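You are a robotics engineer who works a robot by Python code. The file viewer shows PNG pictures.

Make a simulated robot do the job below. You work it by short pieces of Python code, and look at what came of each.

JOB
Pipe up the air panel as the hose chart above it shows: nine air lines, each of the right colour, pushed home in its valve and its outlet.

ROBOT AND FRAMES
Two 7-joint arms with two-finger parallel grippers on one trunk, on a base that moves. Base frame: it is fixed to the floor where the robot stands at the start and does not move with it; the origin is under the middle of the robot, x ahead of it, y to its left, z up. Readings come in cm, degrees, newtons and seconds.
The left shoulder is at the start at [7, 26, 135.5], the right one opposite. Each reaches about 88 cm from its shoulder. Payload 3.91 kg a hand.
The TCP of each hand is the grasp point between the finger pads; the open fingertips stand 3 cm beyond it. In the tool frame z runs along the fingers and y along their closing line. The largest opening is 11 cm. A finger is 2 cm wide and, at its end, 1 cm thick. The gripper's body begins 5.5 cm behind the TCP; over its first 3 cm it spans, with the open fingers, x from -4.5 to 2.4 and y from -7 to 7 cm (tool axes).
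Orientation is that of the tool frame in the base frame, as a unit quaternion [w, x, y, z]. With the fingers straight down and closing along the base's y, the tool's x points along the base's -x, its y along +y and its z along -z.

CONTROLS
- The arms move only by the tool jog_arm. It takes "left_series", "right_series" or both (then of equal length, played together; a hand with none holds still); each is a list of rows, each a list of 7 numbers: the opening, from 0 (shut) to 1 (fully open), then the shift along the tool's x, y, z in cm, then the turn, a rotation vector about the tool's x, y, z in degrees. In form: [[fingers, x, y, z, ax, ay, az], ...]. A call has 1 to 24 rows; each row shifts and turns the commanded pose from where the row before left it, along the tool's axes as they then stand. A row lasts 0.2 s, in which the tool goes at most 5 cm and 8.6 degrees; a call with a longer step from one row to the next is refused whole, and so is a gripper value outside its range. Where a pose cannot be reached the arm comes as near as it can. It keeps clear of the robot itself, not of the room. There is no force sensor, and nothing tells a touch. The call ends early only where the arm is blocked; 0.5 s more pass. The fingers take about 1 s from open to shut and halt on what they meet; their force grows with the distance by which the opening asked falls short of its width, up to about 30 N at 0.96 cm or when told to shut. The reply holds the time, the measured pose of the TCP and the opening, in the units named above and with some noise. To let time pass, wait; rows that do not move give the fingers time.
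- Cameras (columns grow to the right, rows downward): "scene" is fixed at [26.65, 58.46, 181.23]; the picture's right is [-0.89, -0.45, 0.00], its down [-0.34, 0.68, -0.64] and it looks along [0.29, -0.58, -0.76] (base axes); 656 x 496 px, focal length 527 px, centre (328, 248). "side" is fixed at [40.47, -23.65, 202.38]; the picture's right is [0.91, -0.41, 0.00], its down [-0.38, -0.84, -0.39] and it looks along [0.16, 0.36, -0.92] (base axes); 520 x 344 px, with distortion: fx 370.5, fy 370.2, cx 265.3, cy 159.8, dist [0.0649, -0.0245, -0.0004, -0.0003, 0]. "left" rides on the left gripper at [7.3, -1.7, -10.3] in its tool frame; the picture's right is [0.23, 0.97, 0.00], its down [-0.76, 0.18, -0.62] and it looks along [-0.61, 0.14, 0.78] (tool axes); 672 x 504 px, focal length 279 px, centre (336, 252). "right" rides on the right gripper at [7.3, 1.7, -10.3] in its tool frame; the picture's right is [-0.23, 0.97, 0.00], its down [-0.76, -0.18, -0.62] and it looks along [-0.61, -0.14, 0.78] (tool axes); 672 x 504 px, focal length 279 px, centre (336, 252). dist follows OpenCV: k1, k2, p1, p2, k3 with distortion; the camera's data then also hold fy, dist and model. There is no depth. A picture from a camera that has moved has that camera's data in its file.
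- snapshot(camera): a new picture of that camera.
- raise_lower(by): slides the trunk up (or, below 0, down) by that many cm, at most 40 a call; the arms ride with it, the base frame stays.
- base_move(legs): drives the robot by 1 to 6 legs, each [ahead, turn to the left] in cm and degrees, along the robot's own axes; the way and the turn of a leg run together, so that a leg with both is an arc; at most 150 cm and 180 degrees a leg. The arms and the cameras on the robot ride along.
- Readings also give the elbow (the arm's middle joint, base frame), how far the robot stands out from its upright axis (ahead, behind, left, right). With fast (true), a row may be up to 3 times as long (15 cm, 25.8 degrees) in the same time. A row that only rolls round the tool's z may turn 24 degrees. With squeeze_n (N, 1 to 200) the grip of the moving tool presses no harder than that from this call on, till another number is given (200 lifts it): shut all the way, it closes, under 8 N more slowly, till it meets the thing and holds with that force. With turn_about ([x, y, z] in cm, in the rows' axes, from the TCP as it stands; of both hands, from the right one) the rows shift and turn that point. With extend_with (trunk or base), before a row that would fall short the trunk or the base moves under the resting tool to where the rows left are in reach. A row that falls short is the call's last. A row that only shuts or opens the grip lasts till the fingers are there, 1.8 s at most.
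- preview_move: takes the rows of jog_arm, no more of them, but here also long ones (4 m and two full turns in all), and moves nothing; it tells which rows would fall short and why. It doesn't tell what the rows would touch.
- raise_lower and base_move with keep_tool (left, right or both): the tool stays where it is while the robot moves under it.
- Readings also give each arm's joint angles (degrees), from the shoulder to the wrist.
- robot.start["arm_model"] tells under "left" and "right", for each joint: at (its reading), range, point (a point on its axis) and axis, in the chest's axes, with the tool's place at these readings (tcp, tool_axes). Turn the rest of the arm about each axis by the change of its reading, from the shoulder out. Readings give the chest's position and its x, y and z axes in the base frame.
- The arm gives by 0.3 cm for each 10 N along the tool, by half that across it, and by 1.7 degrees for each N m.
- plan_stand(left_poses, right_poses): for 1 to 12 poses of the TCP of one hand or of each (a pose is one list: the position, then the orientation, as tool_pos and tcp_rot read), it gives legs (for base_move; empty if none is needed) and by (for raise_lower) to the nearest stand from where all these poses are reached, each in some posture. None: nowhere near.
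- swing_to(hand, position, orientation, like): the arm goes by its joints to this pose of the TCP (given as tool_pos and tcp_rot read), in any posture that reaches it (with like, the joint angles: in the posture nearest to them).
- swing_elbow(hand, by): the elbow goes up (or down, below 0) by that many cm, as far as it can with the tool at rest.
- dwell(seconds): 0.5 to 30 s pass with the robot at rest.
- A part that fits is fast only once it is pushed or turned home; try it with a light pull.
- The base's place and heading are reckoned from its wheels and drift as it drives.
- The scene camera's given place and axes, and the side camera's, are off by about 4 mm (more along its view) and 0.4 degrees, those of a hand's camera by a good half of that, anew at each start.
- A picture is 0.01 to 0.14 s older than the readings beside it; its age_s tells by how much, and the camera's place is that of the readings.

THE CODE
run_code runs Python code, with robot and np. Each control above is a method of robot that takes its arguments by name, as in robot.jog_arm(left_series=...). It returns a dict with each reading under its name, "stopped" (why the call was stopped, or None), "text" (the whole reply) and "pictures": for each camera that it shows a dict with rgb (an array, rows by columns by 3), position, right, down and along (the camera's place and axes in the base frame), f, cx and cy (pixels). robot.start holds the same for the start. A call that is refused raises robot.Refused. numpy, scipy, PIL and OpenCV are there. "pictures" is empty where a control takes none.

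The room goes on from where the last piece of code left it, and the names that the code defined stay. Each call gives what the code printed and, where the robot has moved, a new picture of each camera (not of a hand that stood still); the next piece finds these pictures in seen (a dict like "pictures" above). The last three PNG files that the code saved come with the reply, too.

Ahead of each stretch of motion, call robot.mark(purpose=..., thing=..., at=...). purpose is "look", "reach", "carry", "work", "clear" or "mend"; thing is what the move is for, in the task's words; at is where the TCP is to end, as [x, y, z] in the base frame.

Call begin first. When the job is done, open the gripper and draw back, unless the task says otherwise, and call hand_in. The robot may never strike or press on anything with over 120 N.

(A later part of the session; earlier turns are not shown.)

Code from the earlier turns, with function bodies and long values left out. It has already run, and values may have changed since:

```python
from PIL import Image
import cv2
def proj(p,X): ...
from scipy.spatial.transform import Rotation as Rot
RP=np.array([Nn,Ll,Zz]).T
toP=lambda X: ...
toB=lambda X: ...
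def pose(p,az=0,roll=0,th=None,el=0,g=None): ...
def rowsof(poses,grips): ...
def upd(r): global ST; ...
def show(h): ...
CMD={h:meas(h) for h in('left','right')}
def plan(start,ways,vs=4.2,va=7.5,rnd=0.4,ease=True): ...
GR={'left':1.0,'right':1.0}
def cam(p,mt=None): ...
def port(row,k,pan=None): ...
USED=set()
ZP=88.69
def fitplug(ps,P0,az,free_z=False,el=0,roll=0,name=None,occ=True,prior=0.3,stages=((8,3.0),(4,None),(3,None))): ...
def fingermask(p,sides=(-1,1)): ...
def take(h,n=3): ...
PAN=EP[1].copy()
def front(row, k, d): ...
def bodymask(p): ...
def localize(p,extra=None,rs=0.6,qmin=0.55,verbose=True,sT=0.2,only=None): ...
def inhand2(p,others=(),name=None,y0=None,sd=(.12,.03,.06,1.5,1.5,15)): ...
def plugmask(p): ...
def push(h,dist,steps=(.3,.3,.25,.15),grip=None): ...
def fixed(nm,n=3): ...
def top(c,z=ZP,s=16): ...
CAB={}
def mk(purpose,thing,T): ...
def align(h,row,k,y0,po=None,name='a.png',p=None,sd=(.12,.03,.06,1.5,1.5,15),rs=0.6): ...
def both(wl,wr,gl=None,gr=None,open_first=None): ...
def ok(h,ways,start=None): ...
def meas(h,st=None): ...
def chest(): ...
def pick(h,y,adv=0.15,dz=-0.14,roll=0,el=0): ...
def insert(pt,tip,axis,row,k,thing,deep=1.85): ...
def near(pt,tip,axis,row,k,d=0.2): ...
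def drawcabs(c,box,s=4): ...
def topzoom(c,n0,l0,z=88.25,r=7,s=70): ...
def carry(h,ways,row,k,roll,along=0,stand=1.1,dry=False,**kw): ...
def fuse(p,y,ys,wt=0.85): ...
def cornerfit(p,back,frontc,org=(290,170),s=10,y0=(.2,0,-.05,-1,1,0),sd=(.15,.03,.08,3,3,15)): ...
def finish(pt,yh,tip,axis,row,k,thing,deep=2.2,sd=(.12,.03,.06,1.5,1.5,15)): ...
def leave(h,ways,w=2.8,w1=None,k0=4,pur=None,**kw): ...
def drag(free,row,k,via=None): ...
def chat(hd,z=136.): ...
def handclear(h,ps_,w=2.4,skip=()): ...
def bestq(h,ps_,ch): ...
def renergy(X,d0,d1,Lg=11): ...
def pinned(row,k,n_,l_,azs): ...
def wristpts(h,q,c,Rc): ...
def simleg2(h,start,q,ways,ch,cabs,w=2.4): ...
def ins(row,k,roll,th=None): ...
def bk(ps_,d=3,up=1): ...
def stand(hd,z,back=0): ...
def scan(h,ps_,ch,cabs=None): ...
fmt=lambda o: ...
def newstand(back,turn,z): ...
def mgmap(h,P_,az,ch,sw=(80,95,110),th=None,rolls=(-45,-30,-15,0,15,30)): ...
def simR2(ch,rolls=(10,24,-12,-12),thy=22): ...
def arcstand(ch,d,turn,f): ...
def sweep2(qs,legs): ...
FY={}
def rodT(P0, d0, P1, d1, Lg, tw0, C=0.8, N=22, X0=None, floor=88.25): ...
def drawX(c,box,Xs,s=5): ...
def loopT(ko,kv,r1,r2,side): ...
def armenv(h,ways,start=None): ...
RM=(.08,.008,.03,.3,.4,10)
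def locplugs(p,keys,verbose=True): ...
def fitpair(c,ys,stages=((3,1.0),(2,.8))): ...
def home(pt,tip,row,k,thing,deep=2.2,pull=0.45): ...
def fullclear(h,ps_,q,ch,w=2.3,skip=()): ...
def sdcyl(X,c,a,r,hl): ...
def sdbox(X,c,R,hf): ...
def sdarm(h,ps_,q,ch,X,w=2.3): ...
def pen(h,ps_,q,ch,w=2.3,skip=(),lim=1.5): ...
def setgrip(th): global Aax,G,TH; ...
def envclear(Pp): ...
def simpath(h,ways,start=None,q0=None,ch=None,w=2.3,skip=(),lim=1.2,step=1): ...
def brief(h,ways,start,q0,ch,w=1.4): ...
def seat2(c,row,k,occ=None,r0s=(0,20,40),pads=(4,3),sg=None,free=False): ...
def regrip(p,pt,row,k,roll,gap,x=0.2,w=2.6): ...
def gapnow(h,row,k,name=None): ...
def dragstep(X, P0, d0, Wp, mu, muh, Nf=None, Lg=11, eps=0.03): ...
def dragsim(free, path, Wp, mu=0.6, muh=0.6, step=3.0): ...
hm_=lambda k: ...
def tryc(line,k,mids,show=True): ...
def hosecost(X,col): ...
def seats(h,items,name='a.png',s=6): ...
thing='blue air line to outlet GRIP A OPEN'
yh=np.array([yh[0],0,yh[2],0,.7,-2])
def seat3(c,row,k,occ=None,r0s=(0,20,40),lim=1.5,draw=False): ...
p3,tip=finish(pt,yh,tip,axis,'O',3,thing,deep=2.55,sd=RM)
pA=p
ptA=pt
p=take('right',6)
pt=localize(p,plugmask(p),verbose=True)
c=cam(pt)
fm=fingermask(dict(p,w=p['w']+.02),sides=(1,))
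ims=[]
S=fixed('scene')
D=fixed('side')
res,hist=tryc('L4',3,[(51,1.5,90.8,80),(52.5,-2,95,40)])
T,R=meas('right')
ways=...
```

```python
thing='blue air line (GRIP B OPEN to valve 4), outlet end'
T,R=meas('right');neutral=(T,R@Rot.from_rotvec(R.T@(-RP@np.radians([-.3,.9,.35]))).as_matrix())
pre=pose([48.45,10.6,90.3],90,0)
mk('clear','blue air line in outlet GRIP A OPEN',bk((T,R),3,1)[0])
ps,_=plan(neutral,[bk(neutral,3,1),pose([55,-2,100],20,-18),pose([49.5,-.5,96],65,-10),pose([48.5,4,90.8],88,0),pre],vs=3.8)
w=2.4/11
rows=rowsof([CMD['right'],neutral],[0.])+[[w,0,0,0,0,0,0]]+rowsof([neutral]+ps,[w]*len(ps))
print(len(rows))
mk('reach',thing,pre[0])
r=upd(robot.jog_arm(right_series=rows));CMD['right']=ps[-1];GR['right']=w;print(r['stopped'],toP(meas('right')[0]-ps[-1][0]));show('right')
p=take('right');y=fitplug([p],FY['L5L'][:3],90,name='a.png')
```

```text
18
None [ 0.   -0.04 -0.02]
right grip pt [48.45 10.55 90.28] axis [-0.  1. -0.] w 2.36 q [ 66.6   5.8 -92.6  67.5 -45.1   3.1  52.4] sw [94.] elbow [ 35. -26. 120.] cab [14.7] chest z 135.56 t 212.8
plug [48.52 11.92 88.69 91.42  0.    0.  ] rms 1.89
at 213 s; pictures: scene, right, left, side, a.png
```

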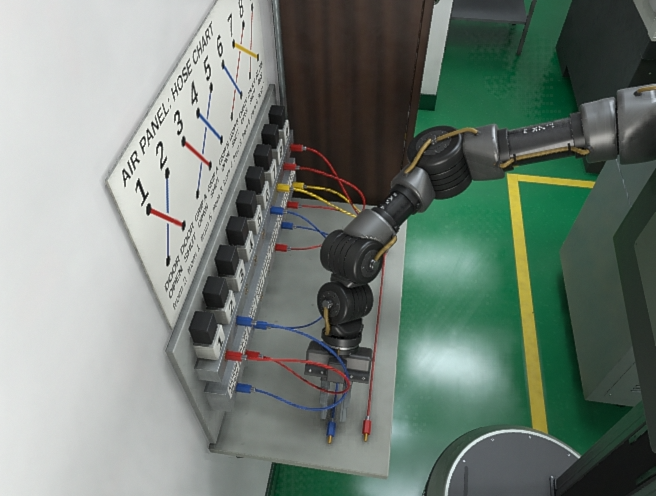

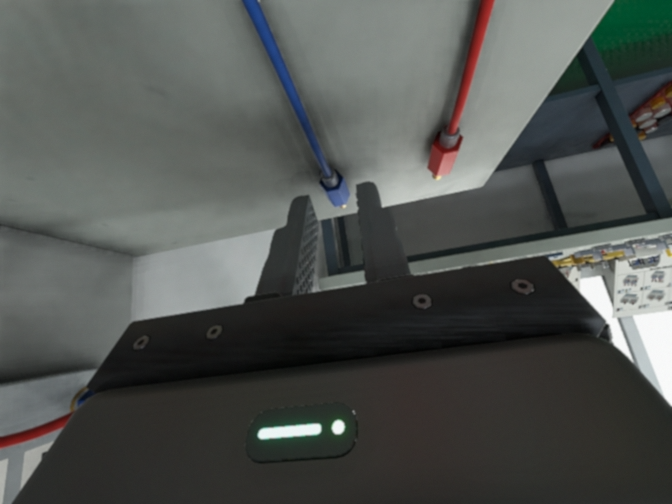

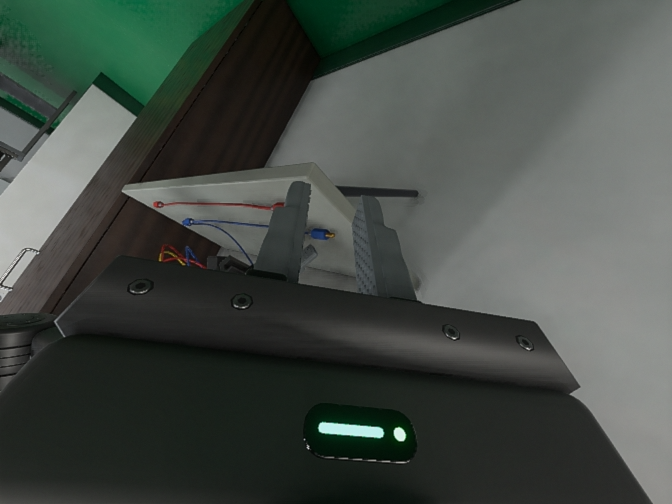

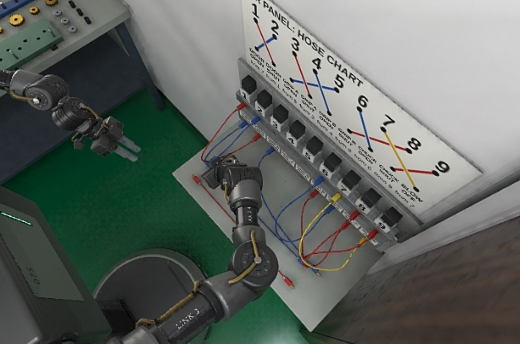

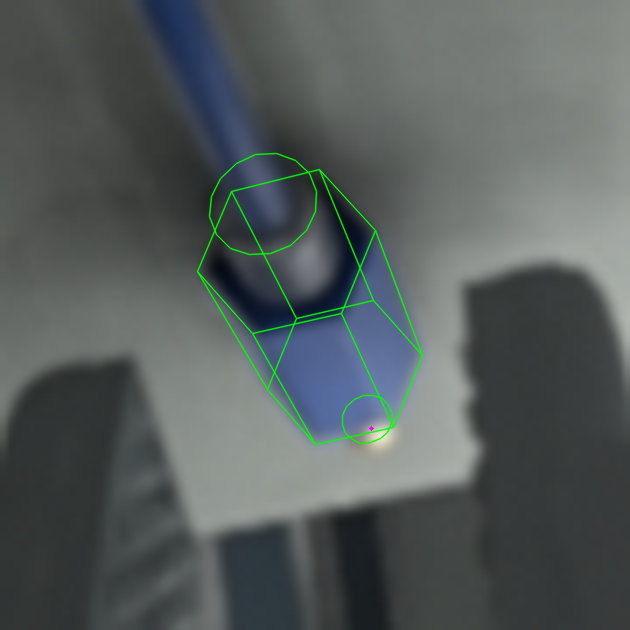

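```python
y[3]=90.7;y[1]=11.96;y[0]=48.5
yh=pick('right',y,adv=-0.2,dz=-0.05)
S=fixed('scene');Image.fromarray(cv2.resize(S['rgb'][290:470,220:420].astype(np.uint8),None,fx=5,fy=5,interpolation=cv2.INTER_CUBIC)).save('b.png')
for roll in (0,8,15):
    print('roll',roll)
    ways=[pose([46,8,90.3],90,0),pose([38,9.5,92],87,0),pose([31,13,94],82,0),pose([40,-4,99],35,-15),pose([50,-11.5,100],10,roll/2-5)]+ins('O',5,roll)
    simpath('right',ways,w=1.4,step=2 if roll==0 else 6)
```

```text
err [-0.04  0.1  -0.08] deg [-0.02 -0.41 -0.26]
right grip pt [48.49 11.86 88.56] axis [-0.01  1.   -0.  ] w 1.36 q [ 65.3   3.  -93.6  62.8 -43.6   4.   50. ] sw [94.] elbow [ 35. -24. 119.] cab [16.6] chest z 135.46 t 214.1
  in hand [ 0.09 -0.    0.07  0.33  0.56 -3.37] rms 2.01 tip(grip fr) [2.69 0.01 0.09] tip(panel) [48.45 14.55 88.65]
roll 0
   [47.3 10.1 89.4] mg 30(j2) sw 92 hand 5.0 arm 11.6 {'L1fla': -1.1, 'L1hou': -1.1, 'L1fin': 0.9, 'L0hou': 0.0}
   [40.2  9.1 91.5] mg 37(j2) sw 86 hand 7.2 arm 12.2 {}
   [32.8 12.  93.5] mg 35(j2) sw 81 hand 10.8 arm 13.7 {}
   [33.5  8.2 95.4] mg 28(j4) sw 80 hand 12.2 arm 10.1 {}
   [36.3  3.1 96.9] mg 23(j4) sw 82 hand 13.2 arm 6.8 {}
   [39.1 -2.1 98.4] mg 20(j4) sw 85 hand 14.3 arm 5.6 {}
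   [43.8 -6.8 99.4] mg 22(j4) sw 88 hand 15.6 arm 5.0 {}
   [ 49.6 -10.9  99.9] mg 18(j5) sw 92 hand 15.7 arm 4.3 {}
   [ 57.8 -13.3  99.1] mg 18(j5) sw 94 hand 9.6 arm 6.0 {'L3hou': 0.1}
   [ 63.8 -13.4  99. ] mg 26(j5) sw 94 hand 3.7 arm 7.7 {'L3hou': -0.8}
roll 8
   [47.4 10.1 89.3] mg 30(j2) sw 92 hand 5.0 arm 11.5 {'L1fla': -1.2, 'L1hou': -1.1, 'L1fin': 0.9, 'L0hou': -0.1}
   [33.2  8.9 95.2] mg 28(j4) sw 80 hand 12.1 arm 10.7 {}
   [42.4 -5.7 99.2] mg 21(j4) sw 88 hand 15.4 arm 5.1 {}
   [ 62.  -13.4  99. ] mg 17(j5) sw 99 hand 5.5 arm 10.0 {'L3hou': -0.2}
   [ 63.8 -13.4  99. ] mg 20(j5) sw 99 hand 3.7 arm 9.4 {'L3hou': 0.2}
roll 15
   [47.4 10.1 89.4] mg 30(j2) sw 92 hand 5.0 arm 11.5 {'L1fla': -1.2, 'L1hou': -1.1, 'L1fin': 0.9, 'L0hou': -0.0}
   [33.3  8.7 95.3] mg 28(j4) sw 80 hand 12.2 arm 10.5 {}
   [42.8 -6.  99.3] mg 21(j4) sw 89 hand 15.6 arm 4.8 {}
   [ 62.  -13.4  99. ] mg 11(j5) sw 104 hand 5.5 arm 11.0 {'L3hou': 0.6}
   [ 63.8 -13.4  99. ] mg 15(j5) sw 104 hand 3.7 arm 9.3 {}
at 214 s; pictures: scene, right, side, a.png, b.png
```

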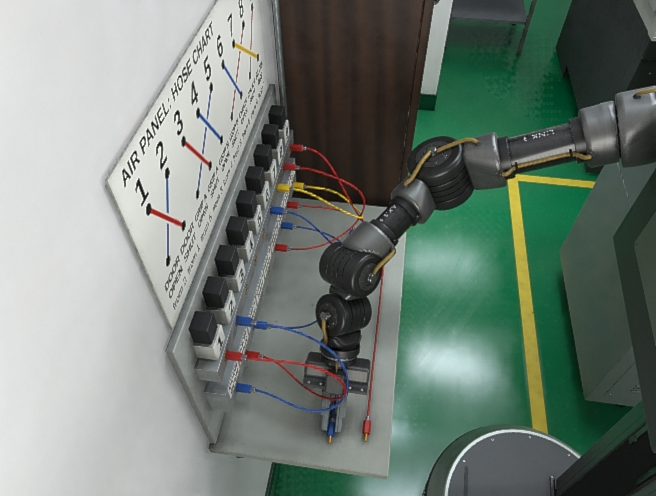

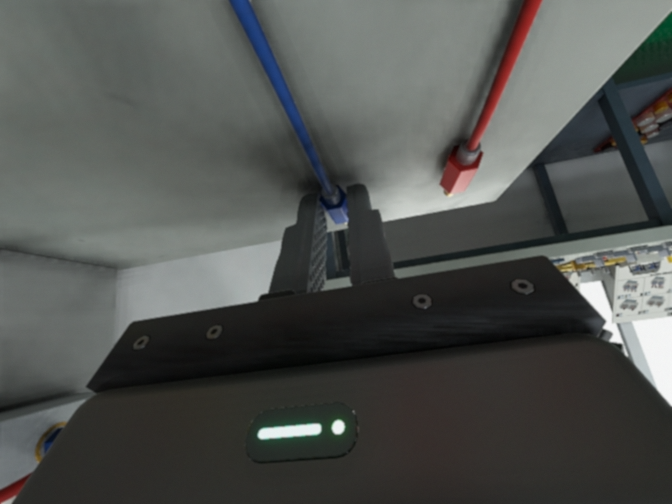

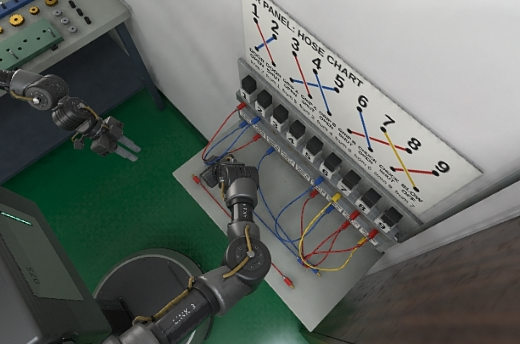

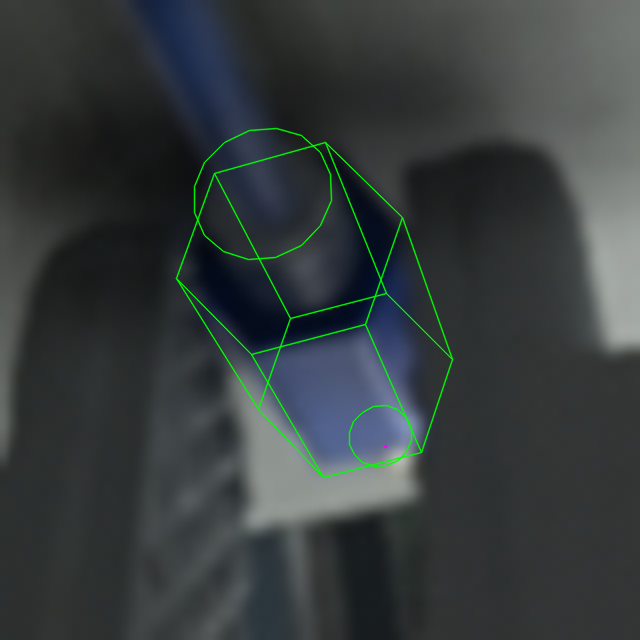

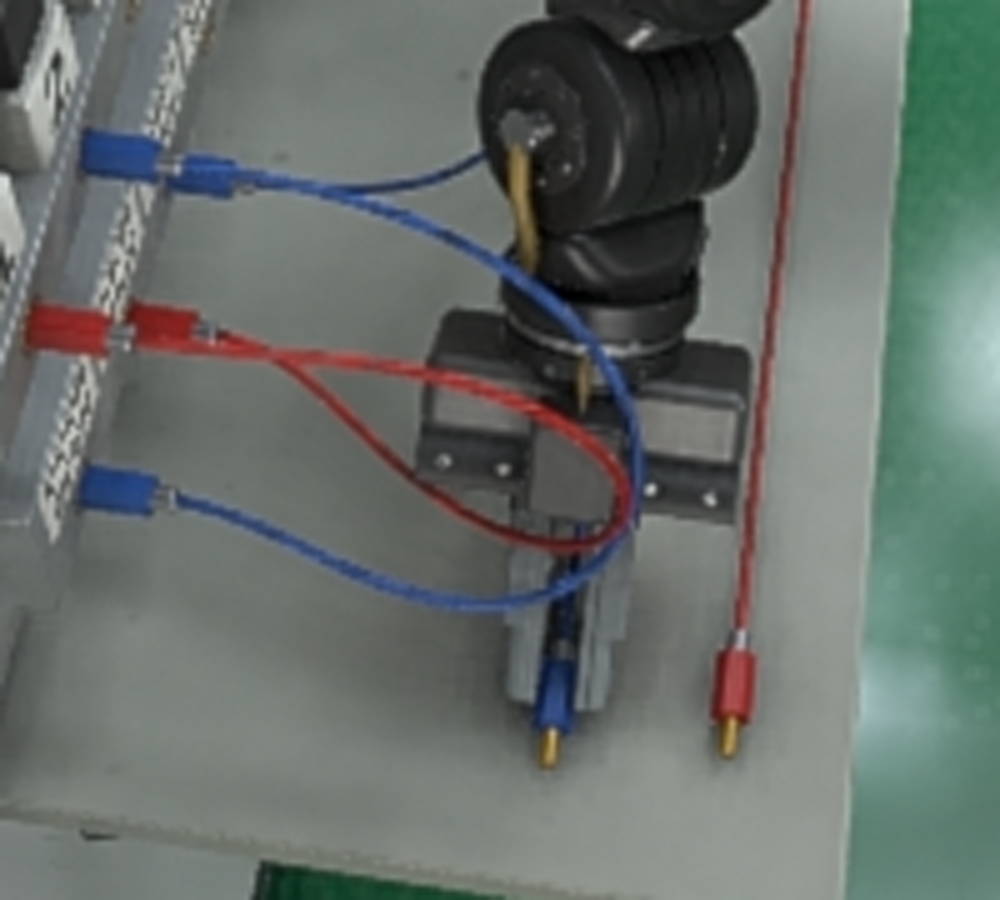

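```python
for mids in ([(48,6,89.8,90),(41,6.5,92,88),(31,13,94,82),(40,-4,99,35)],[(48,6,89.8,90),(41,6.5,92,88),(31,14,94,80),(38,-3,99,35)],[(48,6,89.8,90),(41,6.5,92,88),(29,14,95,78),(38,-3,99,35)]):
    res,hist=tryc('L5',5,mids)
ways=[pose([48,6,89.8],90,0),pose([41,6.5,92],88,0),pose([31,14,94],80,0),pose([39,-3,99],35,-15),pose([50,-11.5,100],10,-1)]
simpath('right',ways+ins('O',5,8),w=1.4,step=2);
```

```text
L5 O5 [(48, 6, 89.8, 90), (41, 6.5, 92, 88), (31, 13, 94, 82), (40, -4, 99, 35)] 
   -> [ 46.5 -25.8 -44.3  88.7] min n on the way 28.2, min z 87.4 [[62, -13, 99], [57, -12, 98], [52, -11, 96], [48, -9, 93], [44, -10, 90], [41, -14, 89], [41, -19, 88], [44, -23, 89]]
L5 O5 [(48, 6, 89.8, 90), (41, 6.5, 92, 88), (31, 14, 94, 80), (38, -3, 99, 35)] 
   -> [ 46.1 -24.7 -45.5  88.7] min n on the way 27.4, min z 87.2 [[62, -13, 99], [57, -12, 98], [52, -10, 96], [48, -9, 93], [44, -9, 90], [41, -13, 89], [41, -18, 88], [43, -22, 89]]
L5 O5 [(48, 6, 89.8, 90), (41, 6.5, 92, 88), (29, 14, 95, 78), (38, -3, 99, 35)] 
   -> [ 44.9 -23.8 -49.9  88.7] min n on the way 26.8, min z 86.5 [[62, -13, 99], [57, -12, 98], [53, -10, 96], [49, -8, 93], [44, -8, 90], [41, -11, 89], [40, -16, 88], [43, -21, 89]]
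   [48.3  9.7 89. ] mg 29(j2) sw 94 hand 4.7 arm 10.7 {'L1fla': -1.1, 'L1hou': -0.5, 'L0hou': 0.4}
   [43.   6.4 91.4] mg 38(j5) sw 89 hand 7.0 arm 10.8 {'L1hou': 0.8}
   [36.1 10.2 93. ] mg 37(j5) sw 83 hand 9.2 arm 12.1 {}
   [32.3 11.3 94.8] mg 30(j4) sw 79 hand 12.0 arm 13.1 {}
   [34.7  6.1 96.3] mg 24(j4) sw 81 hand 12.8 arm 8.7 {}
   [37.2  0.8 97.9] mg 20(j4) sw 83 hand 13.9 arm 6.1 {}
   [41.2 -4.5 99.1] mg 19(j4) sw 87 hand 15.2 arm 5.1 {}
   [46.7 -9.  99.7] mg 17(j5) sw 93 hand 16.2 arm 4.5 {}
   [ 53.8 -12.4  99.6] mg 10(j5) sw 98 hand 13.5 arm 6.6 {}
   [ 62.  -13.4  99. ] mg 17(j5) sw 99 hand 5.5 arm 10.0 {'L3hou': -0.2}
   [ 63.8 -13.4  99. ] mg 20(j5) sw 99 hand 3.7 arm 9.4 {'L3hou': 0.2}
at 214 s; pictures: none, as the robot has not moved
```

```python
thing='blue air line to outlet GRIP B OPEN'
mk('carry',thing,pose(front('O',5,1.1),PAN[3],6)[0])
ways=[pose([48,6,89.8],90,0),pose([41,6.5,92],88,0),pose([30,14,95],79,0),pose([39,-3,99],35,-15),pose([50,-11.5,100],10,-7)]
r=carry('right',ways,'O',5,6)
yh=np.array([yh[0],0,yh[2],0,.7,-2])
if r: pt,y2,tip,axis=align('right','O',5,yh,sd=RM)
```

```text
err [ 0.12 -0.01 -0.21]
right grip pt [ 61.34 -13.45  98.78] axis [ 1.    0.01 -0.  ] w 1.36 q [ 74.6  18.9 -88.5  84.9 -65.5 -48.7 138.9] sw [98.] elbow [ 35. -35. 126.] cab [6.4] chest z 135.72 t 218.8
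  in hand [ 0.14  0.    0.06 -0.44  0.9  -4.72] rms 2.52 tip(grip fr) [ 2.75 -0.02  0.1 ] tip(panel) [ 64.12 -13.44  98.95]
  target port [0.04 0.  ] q0.96 v0.18
  right ['O4', 'O5'] dT [-0.07 -0.03  0.11] sd [0.06 0.02 0.03] dR [ 0.01 -0.   -0.  ] px 0.03
  tip - port [-0.92 -0.05 -0.01] axis [57.29  0.24  0.74]
at 219 s; pictures: scene, right, side, a.png
```

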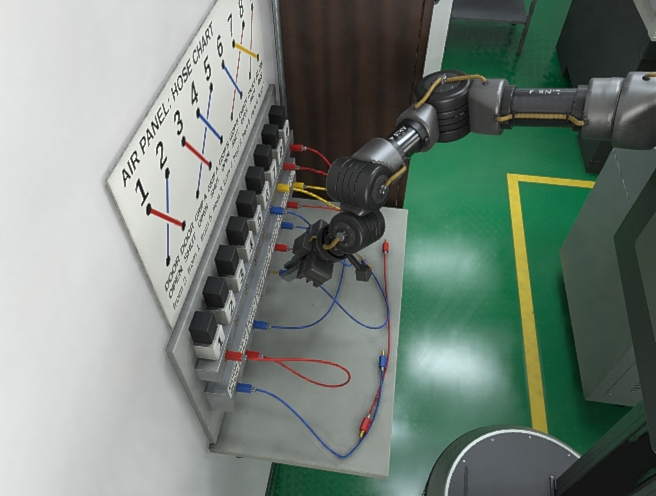

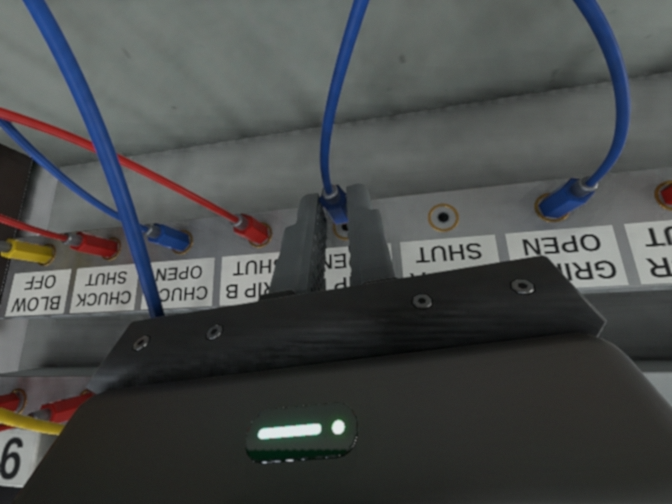

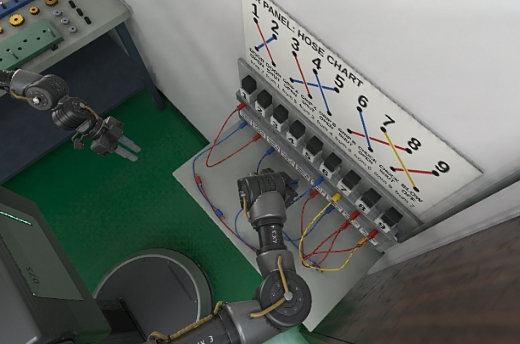

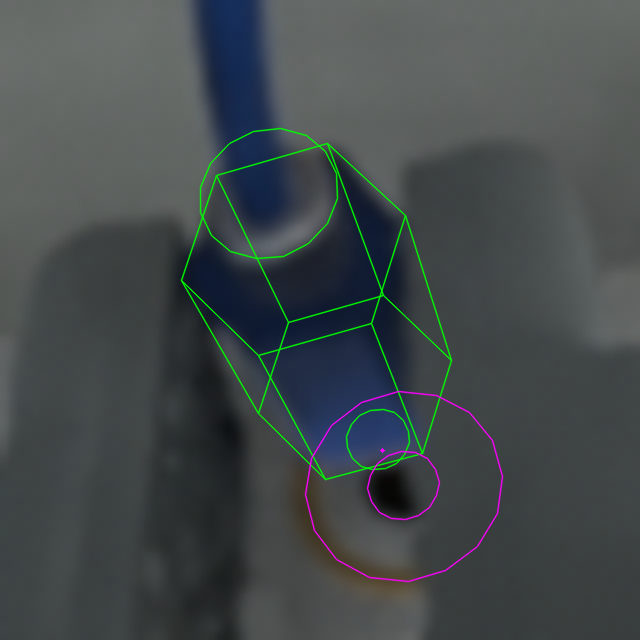

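```python
S=fixed('scene',5);D=fixed('side',5)
Image.fromarray(np.vstack([top(S),top(D)]).astype(np.uint8)).save('a.png')
Image.fromarray(cv2.resize(S['rgb'][220:480,200:420].astype(np.uint8),None,fx=4.5,fy=4.5,interpolation=cv2.INTER_CUBIC)).save('b.png')
Image.fromarray(cv2.resize(D['rgb'][90:300,170:390].astype(np.uint8),None,fx=5,fy=5,interpolation=cv2.INTER_CUBIC)).save('c.png')
```

```text
at 219 s; pictures: a.png, b.png, c.png
```

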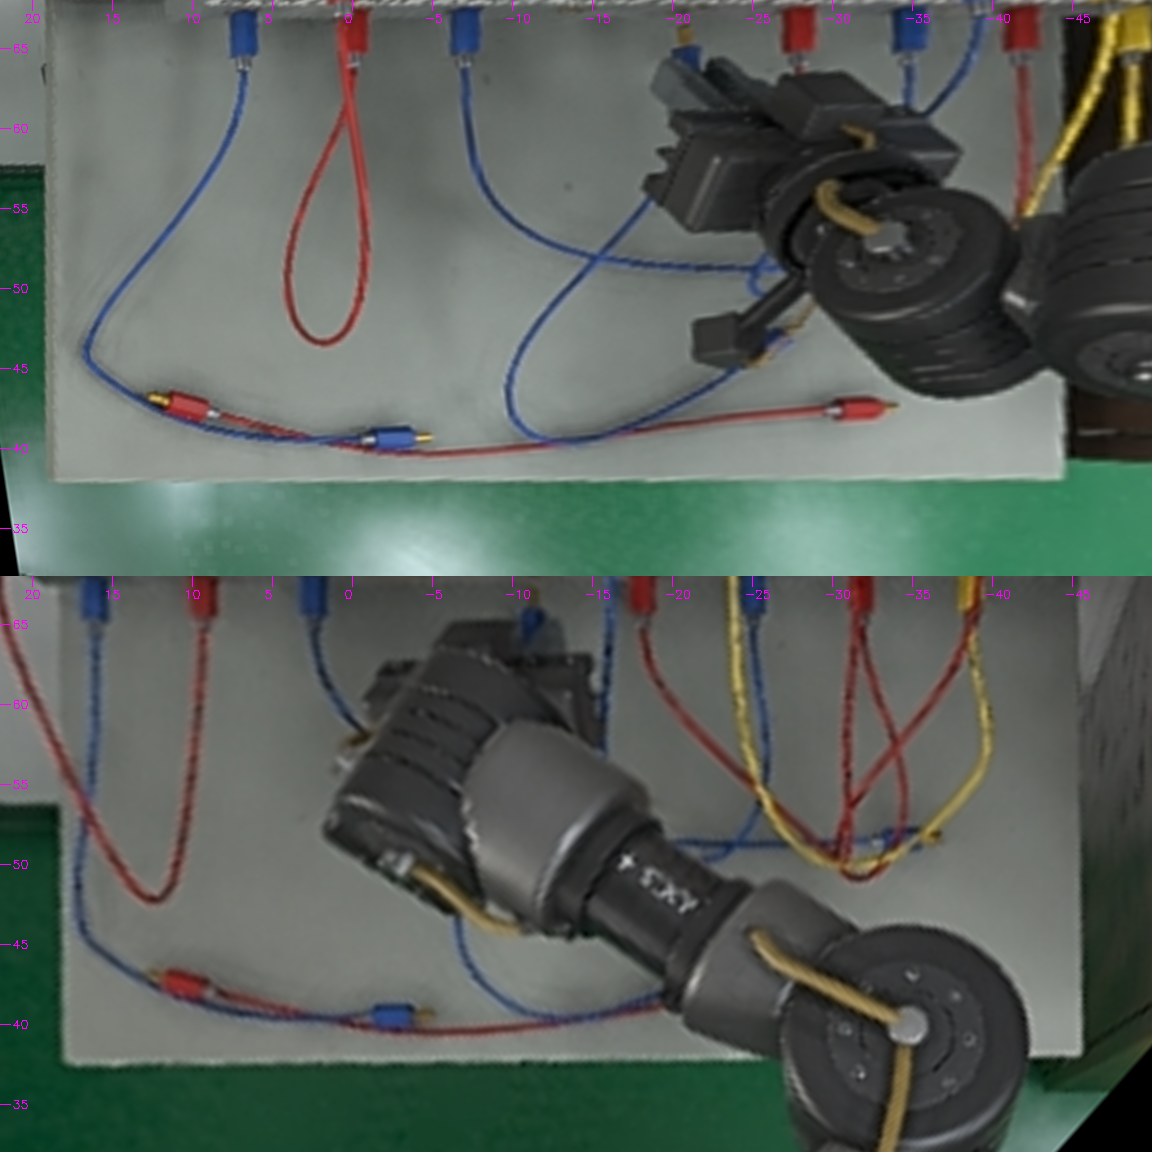

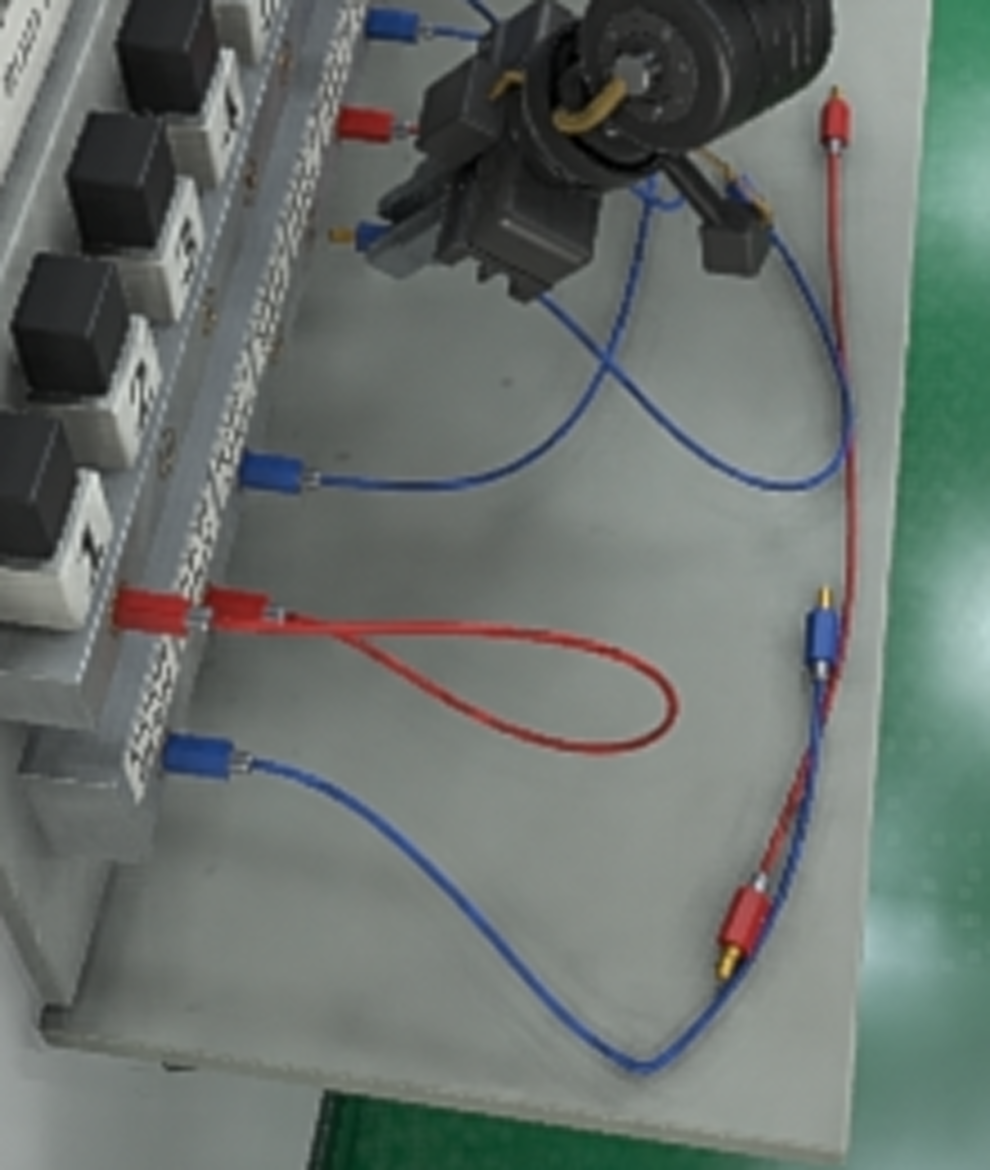

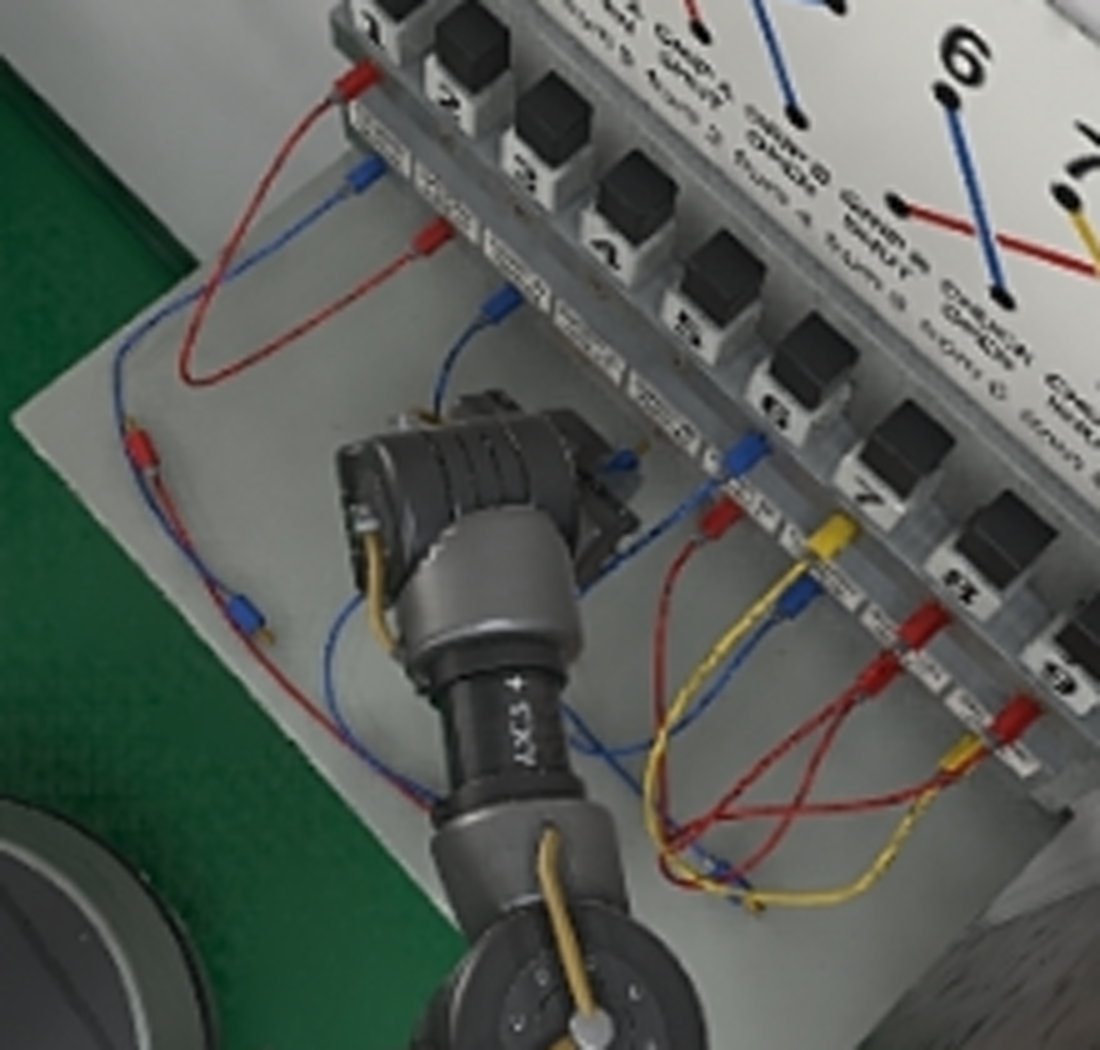

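```python
USED.discard(('V',2));CAB_L1=CAB.pop('L1')
pO5=take('right',8);ptO5=dict(pO5,T=pt['T'],R=pt['R']);c=cam(ptO5)
for row,k in (('O',3),('O',6),('O',7),('O',8),('O',9)):
    print(row,k,np.round(seat2(c,row,k,bodymask(pO5))[:2],2),seat3(c,row,k,bodymask(pO5))[:2])
p3,tip=finish(pt,yh,tip,axis,'O',5,thing,deep=2.55,sd=RM)
```

```text
O 3 [0.08 5.76] (array([ 0.11, 15.69, -0.02,  0.  ]), np.float64(3.159863708202425))
O 6 [0.06 7.55] (array([ 0.08, 18.21, -0.02,  0.01]), np.float64(3.6424767396845374))
O 7 [0.12 8.76] (array([ 0.13, 12.5 , -0.  ,  0.04]), np.float64(7.453794569435583))
O 8 [0.05 6.74] (array([ 0.07, 20.29, -0.  ,  0.03]), np.float64(4.620454230773219))
O 9 [0.02 5.28] (array([ 0.04, 19.8 ,  0.02,  0.  ]), np.float64(4.17226724846461))
err [-0.14 -0.06  0.07] deg [ 0.02  0.08 -0.04]
right grip pt [ 61.86 -13.49  98.88] axis [ 1.    0.01 -0.01] w 1.36 q [ 74.9  18.4 -88.3  82.9 -65.  -47.5 137.3] sw [98.] elbow [ 35. -34. 126.] cab [6.6] chest z 135.72 t 219.6
  in hand [ 0.15  0.    0.06 -0.38  0.83 -4.89] rms 2.48 tip(grip fr) [ 2.76 -0.01  0.1 ] tip(panel) [ 64.67 -13.49  99.04]
  target port [-0.01  0.01] q0.92 v0.13
  right ['O4', 'O5'] dT [ 0.08 -0.03  0.09] sd [0.06 0.02 0.03] dR [ 0.03  0.   -0.01] px 0.05
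  tip - port [-0.24 -0.07  0.03] axis [57.3   0.48  0.06]
err [-1.14 -0.01  0.1 ] deg [-0.25  1.03  0.05]
right grip pt [ 63.47 -13.42  98.92] axis [ 1.    0.01 -0.03] w 1.36 q [ 76.   16.3 -89.5  76.1 -61.9 -43.4 132.6] sw [100.] elbow [ 36. -33. 127.] cab [7.9] chest z 135.76 t 220.7
  ports ['O4'] tip - port (as gripped) [1.32 0.03 0.01]
err [0.43 0.02 0.11] deg [-0.09 -0.37 -0.23]
right grip pt [ 63.51 -13.41  98.97] axis [ 1.    0.01 -0.01] w 1.36 q [ 75.5  17.5 -89.3  79.5 -62.  -46.1 134.4] sw [99.] elbow [ 36. -34. 127.] cab [7.1] chest z 135.77 t 221.6
  ports ['O4'] tip - port (as gripped) [1.33 0.03 0.06]
  under the pull the hand moved -0.04 (camera) -0.02 (reading) HELD
  in hand [ 0.14 -0.03  0.1  -2.11  4.04 -5.05] rms 2.79 tip(grip fr) [ 2.74 -0.13  0.28] tip(panel) [ 66.26 -13.48  99.24]
at 222 s; pictures: scene, right, side, b.png, a.png
```

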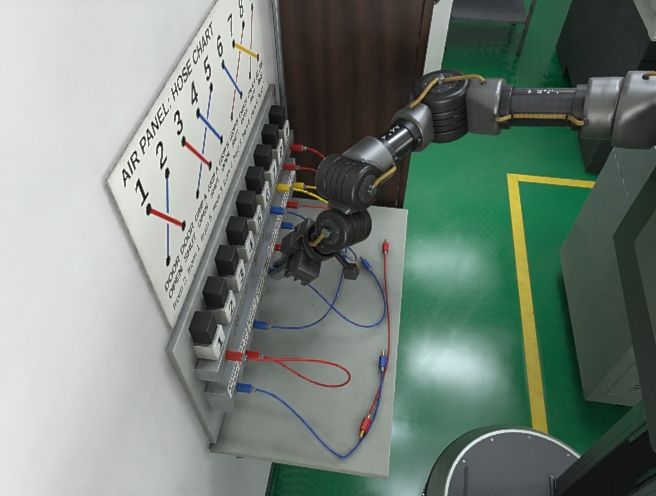

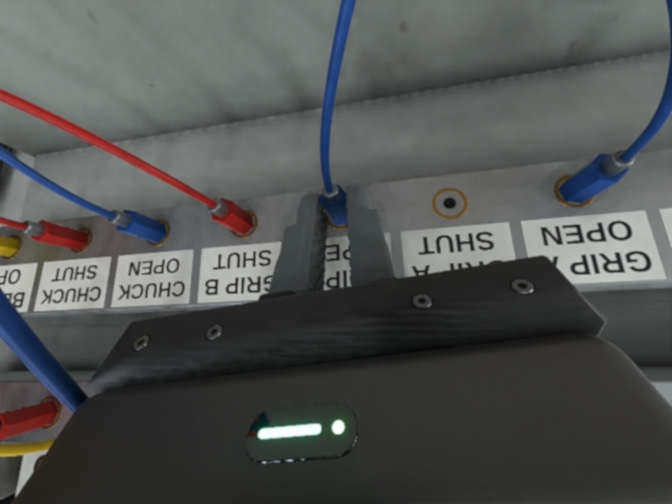

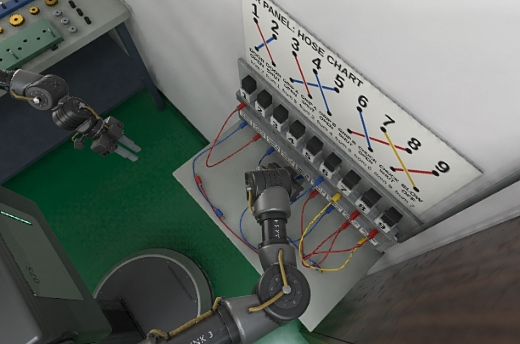

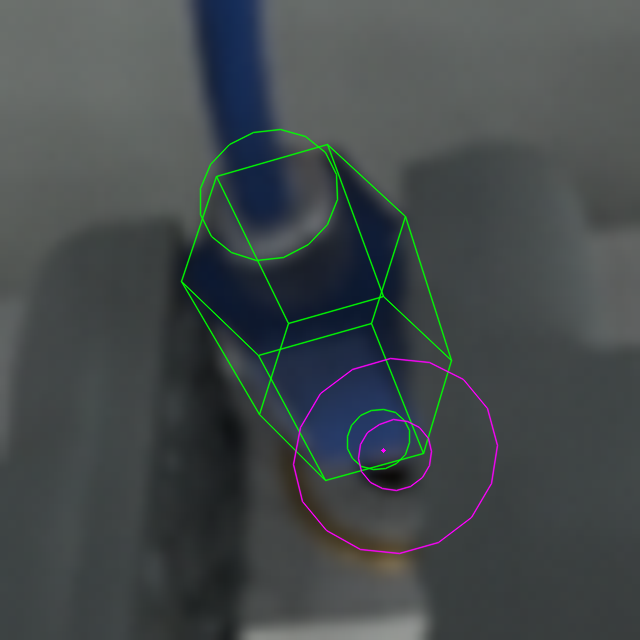

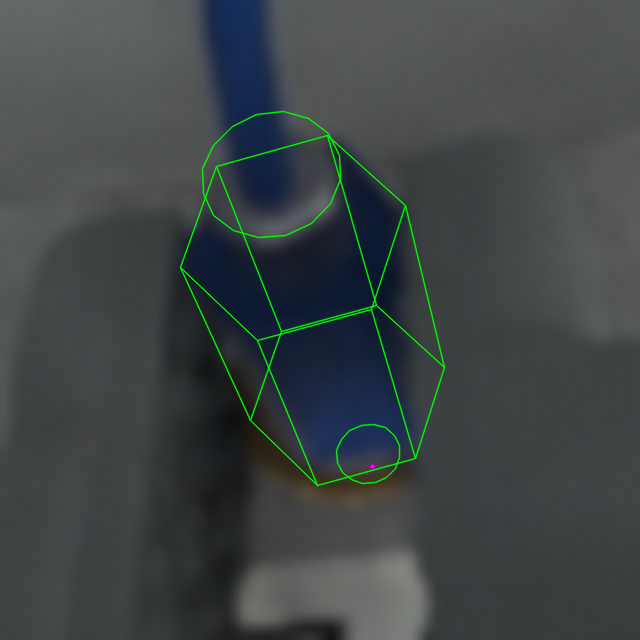

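```python
p=take('right',8);pt=localize(p,plugmask(p),verbose=False);c=cam(pt)
for row,k in (('O',3),('O',6),('O',7),('O',8),('V',9),('V',8)):
    print(row,k,proj(c,toB(port(row,k))).round(),end=' ')
    try: print(np.round(seat2(c,row,k,bodymask(p))[:2],2),seat3(c,row,k,bodymask(p))[:2])
    except Exception as e: print(e)
S=fixed('scene',5);D=fixed('side',5);st=((3,1.2),(2,.8))
YS={}
for k,(P_,az) in dict(L1R=([40.7,-2.7,ZP],-88),L7L=([42.6,10.3,ZP],75),L7R=([42.5,-31.7,ZP],-87),L5R=([46.8,-26.5,ZP],-52)).items():
    YS[k]=fitplug([S],P_,az,stages=st);fitplug([D],P_,az,stages=st)
Image.fromarray(topzoom(S,42,3,r=9,s=55).astype(np.uint8)).save('a.png')
CAB['L5']=np.array([[62,-13.4,99],[57,-12.5,98],[52,-11,96],[48,-9.3,93],[44,-9,90],[41,-11.5,88.7],[41,-16.5,88.6],[43,-21.5,88.3],[45.5,-25,88.7]],float)
for roll in (30,40,48):
    print('roll',roll)
    pk=pose([40.7,-2.7,88.7],-88,0)
    e,q=simpath('left',[pose([38,8,96],-75,0),pose([40.7,-2,91],-88,0),pk],w=2.4,step=5) if roll==30 else (e0,q0_)
    e0,q0_=e,q
    simpath('left',[pose([41,-2,93],-85,5),pose([42,0,106],-50,25),pose([50,4,111],-12,roll)]+ins('V',2,roll),start=e,q0=q,w=1.4,step=2)
```

```text
O 3 [575. 190.] [-0.02  4.94] (array([ 0.05, 16.13, -0.04,  0.03]), np.float64(2.668238510862076))
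O 6 [243. 223.] [-0.03  6.75] (array([ 0.03, 19.43,  0.02,  0.03]), np.float64(4.022558971729726))
O 7 [157. 232.] [0.03 4.22] (array([ 0.05, 11.82,  0.02,  0.02]), np.float64(3.000993344679522))
O 8 [ 80. 240.] [-0.03  6.31] (array([-0.01, 21.34,  0.02,  0.04]), np.float64(4.403518521193386))
V 9 [-29. 410.] [0.05 0.08] (array([ -1.59, 289.37,  -0.  ,  -0.03]), np.float64(0.05201181024175522))
V 8 [ 48. 412.] [0.01 4.19] (array([ -0.04, -11.96,  -0.04,   0.05]), np.float64(3.8786374859832753))
plug [ 40.67  -2.37  88.69 -89.77   0.     0.  ] rms 6.26
plug [ 40.6   -2.61  88.69 -91.13   0.     0.  ] rms 4.41
plug [42.68 10.4  88.69 74.74  0.    0.  ] rms 5.57
plug [42.54 10.35 88.69 74.6   0.    0.  ] rms 3.19
plug [ 42.44 -31.37  88.69 -87.82   0.     0.  ] rms 2.09
plug [  41.76  -31.3    88.69 -120.84    0.      0.  ] rms 2.78
plug [ 46.27 -25.9   88.69 -53.66   0.     0.  ] rms 1.95
plug [ 46.46 -26.43  88.69 -52.55   0.     0.  ] rms 5.29
roll 30
   [33.6 25.8 94.1] mg 16(j4) sw 100 hand 18.5 arm 28.2 {}
   [38.1  7.5 95.3] mg 24(j5) sw 76 hand 11.7 arm 19.5 {}
   [40.7 -2.7 88.7] mg 29(j5) sw 70 hand 4.3 arm 12.5 {}
   [40.9 -2.3 90.9] mg 25(j5) sw 71 hand 6.5 arm 14.7 {'L0hou': 0.1}
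   [41.3 -1.4 96.6] mg 19(j5) sw 69 hand 11.9 arm 16.5 {'L0hou': 0.3}
   [ 41.6  -0.7 101.3] mg 16(j5) sw 68 hand 16.5 arm 18.3 {}
   [ 42.7   0.2 105.3] mg 14(j5) sw 68 hand 18.0 arm 20.6 {}
   [ 45.1   1.6 108. ] mg 13(j5) sw 69 hand 17.5 arm 22.2 {}
   [ 48.1   3.1 109.8] mg 10(j5) sw 71 hand 16.8 arm 22.6 {}
   [ 53.6   4.5 110.5] mg 9(j5) sw 72 hand 13.5 arm 20.0 {}
   [ 61.8   5.1 109.9] mg 17(j5) sw 68 hand 6.4 arm 13.5 {}
   [ 63.6   5.1 109.9] mg 20(j5) sw 68 hand 4.6 arm 12.0 {}
roll 40
   [40.9 -2.3 90.9] mg 25(j5) sw 71 hand 6.6 arm 14.7 {'L0hou': 0.1}
   [41.3 -1.4 96.8] mg 19(j5) sw 69 hand 12.0 arm 16.5 {'L0hou': 0.4}
   [ 41.7  -0.7 101.5] mg 16(j5) sw 68 hand 16.7 arm 18.4 {}
   [ 42.8   0.3 105.5] mg 15(j5) sw 67 hand 17.9 arm 20.5 {}
   [ 45.2   1.6 108. ] mg 16(j5) sw 66 hand 17.3 arm 21.8 {}
   [ 48.1   3.  109.8] mg 17(j5) sw 65 hand 16.5 arm 22.1 {}
   [ 53.3   4.4 110.6] mg 18(j5) sw 63 hand 13.3 arm 20.1 {}
   [ 61.8   5.1 109.9] mg 27(j5) sw 60 hand 6.0 arm 12.9 {}
   [ 63.6   5.1 109.9] mg 28(j5) sw 60 hand 4.2 arm 11.2 {}
roll 48
   [40.9 -2.3 90.9] mg 25(j5) sw 71 hand 6.5 arm 14.6 {'L0hou': 0.1}
   [41.3 -1.5 96.6] mg 19(j5) sw 69 hand 11.8 arm 16.5 {'L0hou': 0.3}
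   [ 41.6  -0.7 101.2] mg 16(j5) sw 68 hand 16.4 arm 18.2 {}
   [ 42.6   0.1 105. ] mg 15(j5) sw 67 hand 18.0 arm 20.2 {}
   [ 44.5   1.3 107.6] mg 17(j5) sw 65 hand 17.4 arm 21.3 {}
   [ 47.1   2.6 109.2] mg 21(j5) sw 62 hand 16.6 arm 21.6 {}
   [ 50.1   3.8 110.7] mg 24(j5) sw 60 hand 15.4 arm 21.3 {}
   [ 57.8   5.  110. ] mg 31(j5) sw 56 hand 9.7 arm 16.1 {}
   [ 63.6   5.1 109.9] mg 35(j5) sw 55 hand 4.1 arm 10.6 {}
at 222 s; pictures: a.png
```

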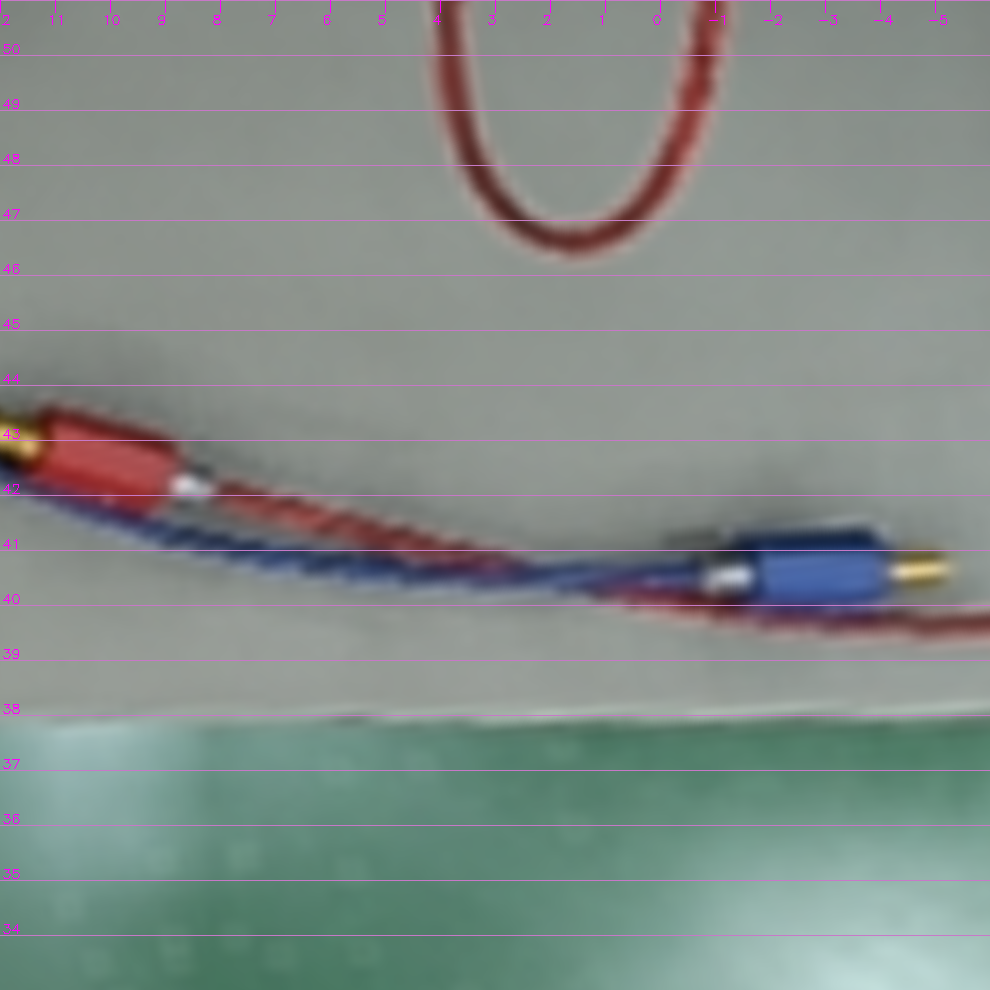

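```python
print(CAB['L3'][::2].round(1))
T,R=meas('right')
for pk in (pose([36,-20,95],55,-10),pose([34,-18,92],70,-5),pose([38,-18,97],50,-15)):
    ways=[pose([60,-12.3,100.3],2,5),pose([52,-10.5,101],8,-5),pose([43,-13,99],30,-15),pk]
    print('---');e,q=simpath('right',ways,w=2.4,skip=[('O',5)],step=2)
```

```text
[[ 61.9 -25.8  99. ]
 [ 58.4 -26.   98.5]
 [ 55.1 -26.2  97.4]
 [ 51.8 -25.4  96.4]
 [ 49.1 -23.2  96.2]
 [ 47.9 -20.3  97.5]
 [ 48.6 -18.  100. ]
 [ 50.5 -17.1 102.8]
 [ 52.8 -17.4 105.3]
 [ 55.5 -18.3 107.5]
 [ 58.4 -19.2 109.2]
 [ 61.8 -19.6 109.9]]
---
   [ 61.6 -12.8  99.7] mg 18(j5) sw 98 hand 5.8 arm 9.1 {'L3hou': -0.1, 'L5fin': 0.8}
   [ 54.  -11.  100.8] mg 14(j5) sw 94 hand 13.1 arm 5.5 {}
   [ 47.8 -11.7 100.1] mg 25(j4) sw 90 hand 16.2 arm 5.2 {}
   [ 42.8 -13.7  98.7] mg 21(j4) sw 91 hand 14.5 arm 9.7 {}
   [ 38.8 -17.2  96.6] mg 21(j4) sw 95 hand 12.6 arm 9.3 {}
   [ 36. -20.  95.] mg 23(j4) sw 100 hand 11.3 arm 7.9 {}
---
   [ 61.6 -12.8  99.7] mg 18(j5) sw 97 hand 5.9 arm 9.1 {'L3hou': -0.1, 'L5fin': 0.8}
   [ 53.8 -11.  100.8] mg 14(j5) sw 94 hand 13.3 arm 5.5 {}
   [ 47.6 -11.7 100. ] mg 25(j4) sw 90 hand 16.2 arm 5.5 {}
   [ 42.7 -13.3  98.5] mg 21(j4) sw 90 hand 14.3 arm 9.8 {}
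   [ 39.3 -15.   96.2] mg 22(j4) sw 93 hand 12.2 arm 10.6 {}
   [ 36.2 -16.8  93.7] mg 24(j4) sw 97 hand 10.2 arm 9.2 {}
   [ 34. -18.  92.] mg 26(j4) sw 100 hand 8.9 arm 8.6 {}
---
   [ 61.5 -12.8  99.7] mg 17(j5) sw 97 hand 5.9 arm 9.1 {'L3hou': -0.0, 'L5fin': 0.8}
   [ 53.7 -11.  100.8] mg 14(j5) sw 94 hand 13.4 arm 5.4 {}
   [ 47.5 -11.8 100. ] mg 25(j4) sw 90 hand 16.2 arm 5.6 {}
   [ 42.5 -13.8  98.7] mg 21(j4) sw 91 hand 14.5 arm 9.8 {}
   [ 38.8 -17.2  97.3] mg 23(j4) sw 96 hand 13.0 arm 8.4 {}
   [ 38. -18.  97.] mg 24(j4) sw 97 hand 12.7 arm 7.7 {}
at 222 s; pictures: none, as the robot has not moved
```

```python
wr=[pose([60,-12.3,100.3],2,5),pose([52,-10.5,101],8,-5),pose([43,-13,99],30,-15),pose([38,-18,97],50,-15)]
wl=[pose([36.5,13,95.5],-72,0),pose([39.8,2,93],-87,0),pose([40.7,-1.7,90.6],-89,0)]
simpath('left',wl,w=2.4,step=2)
if ok('left',wl) and ok('right',wr):
    mk('mend','blue air line that came out of valve 2',wl[-1][0])
    r=both(wl,wr,gl=2.4,gr=2.4,open_first='right')
    p=take('left',5);y=fitplug([p],[40.65,-2.6,ZP],-90,name='a.png')
    Image.fromarray(cv2.resize(p['rgb'][40:280,220:460].astype(np.uint8),None,fx=4,fy=4,interpolation=cv2.INTER_CUBIC)).save('b.png')
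```

```text
[33.6 25.9 94.1] mg 16(j4) sw 100 hand 18.5 arm 28.2 {}
   [35.2 18.5 94.9] mg 16(j4) sw 87 hand 14.4 arm 24.4 {}
   [37.2 10.9 94.9] mg 22(j4) sw 78 hand 12.1 arm 20.3 {}
   [39.4  3.3 93.3] mg 24(j5) sw 73 hand 8.9 arm 17.0 {}
   [40.7 -1.7 90.6] mg 26(j5) sw 71 hand 6.2 arm 14.4 {'L0hou': 0.2}
err [-0.12  0.   -0.15]
left grip pt [40.59 -1.7  90.45] axis [ 0.02 -1.   -0.  ] w 2.36 q [ 49.3  21.3 -70.4  95.5 -57.6 -19.9  54.4] sw [72.] elbow [ 31.  38. 112.] cab [52.9] chest z 135.52 t 224.9
err [-0.05  0.17 -0.06]
right grip pt [ 37.95 -17.83  96.94] axis [0.64 0.77 0.  ] w 2.35 q [ 57.4  58.3 -81.4 120.1 -41.1 -10.5  88.4] sw [98.] elbow [ 18. -55. 123.] cab [6.7] chest z 135.52 t 224.9
plug [ 40.5   -2.07  88.69 -87.89   0.     0.  ] rms 6.32
at 225 s; pictures: scene, right, left, side, a.png, b.png
```

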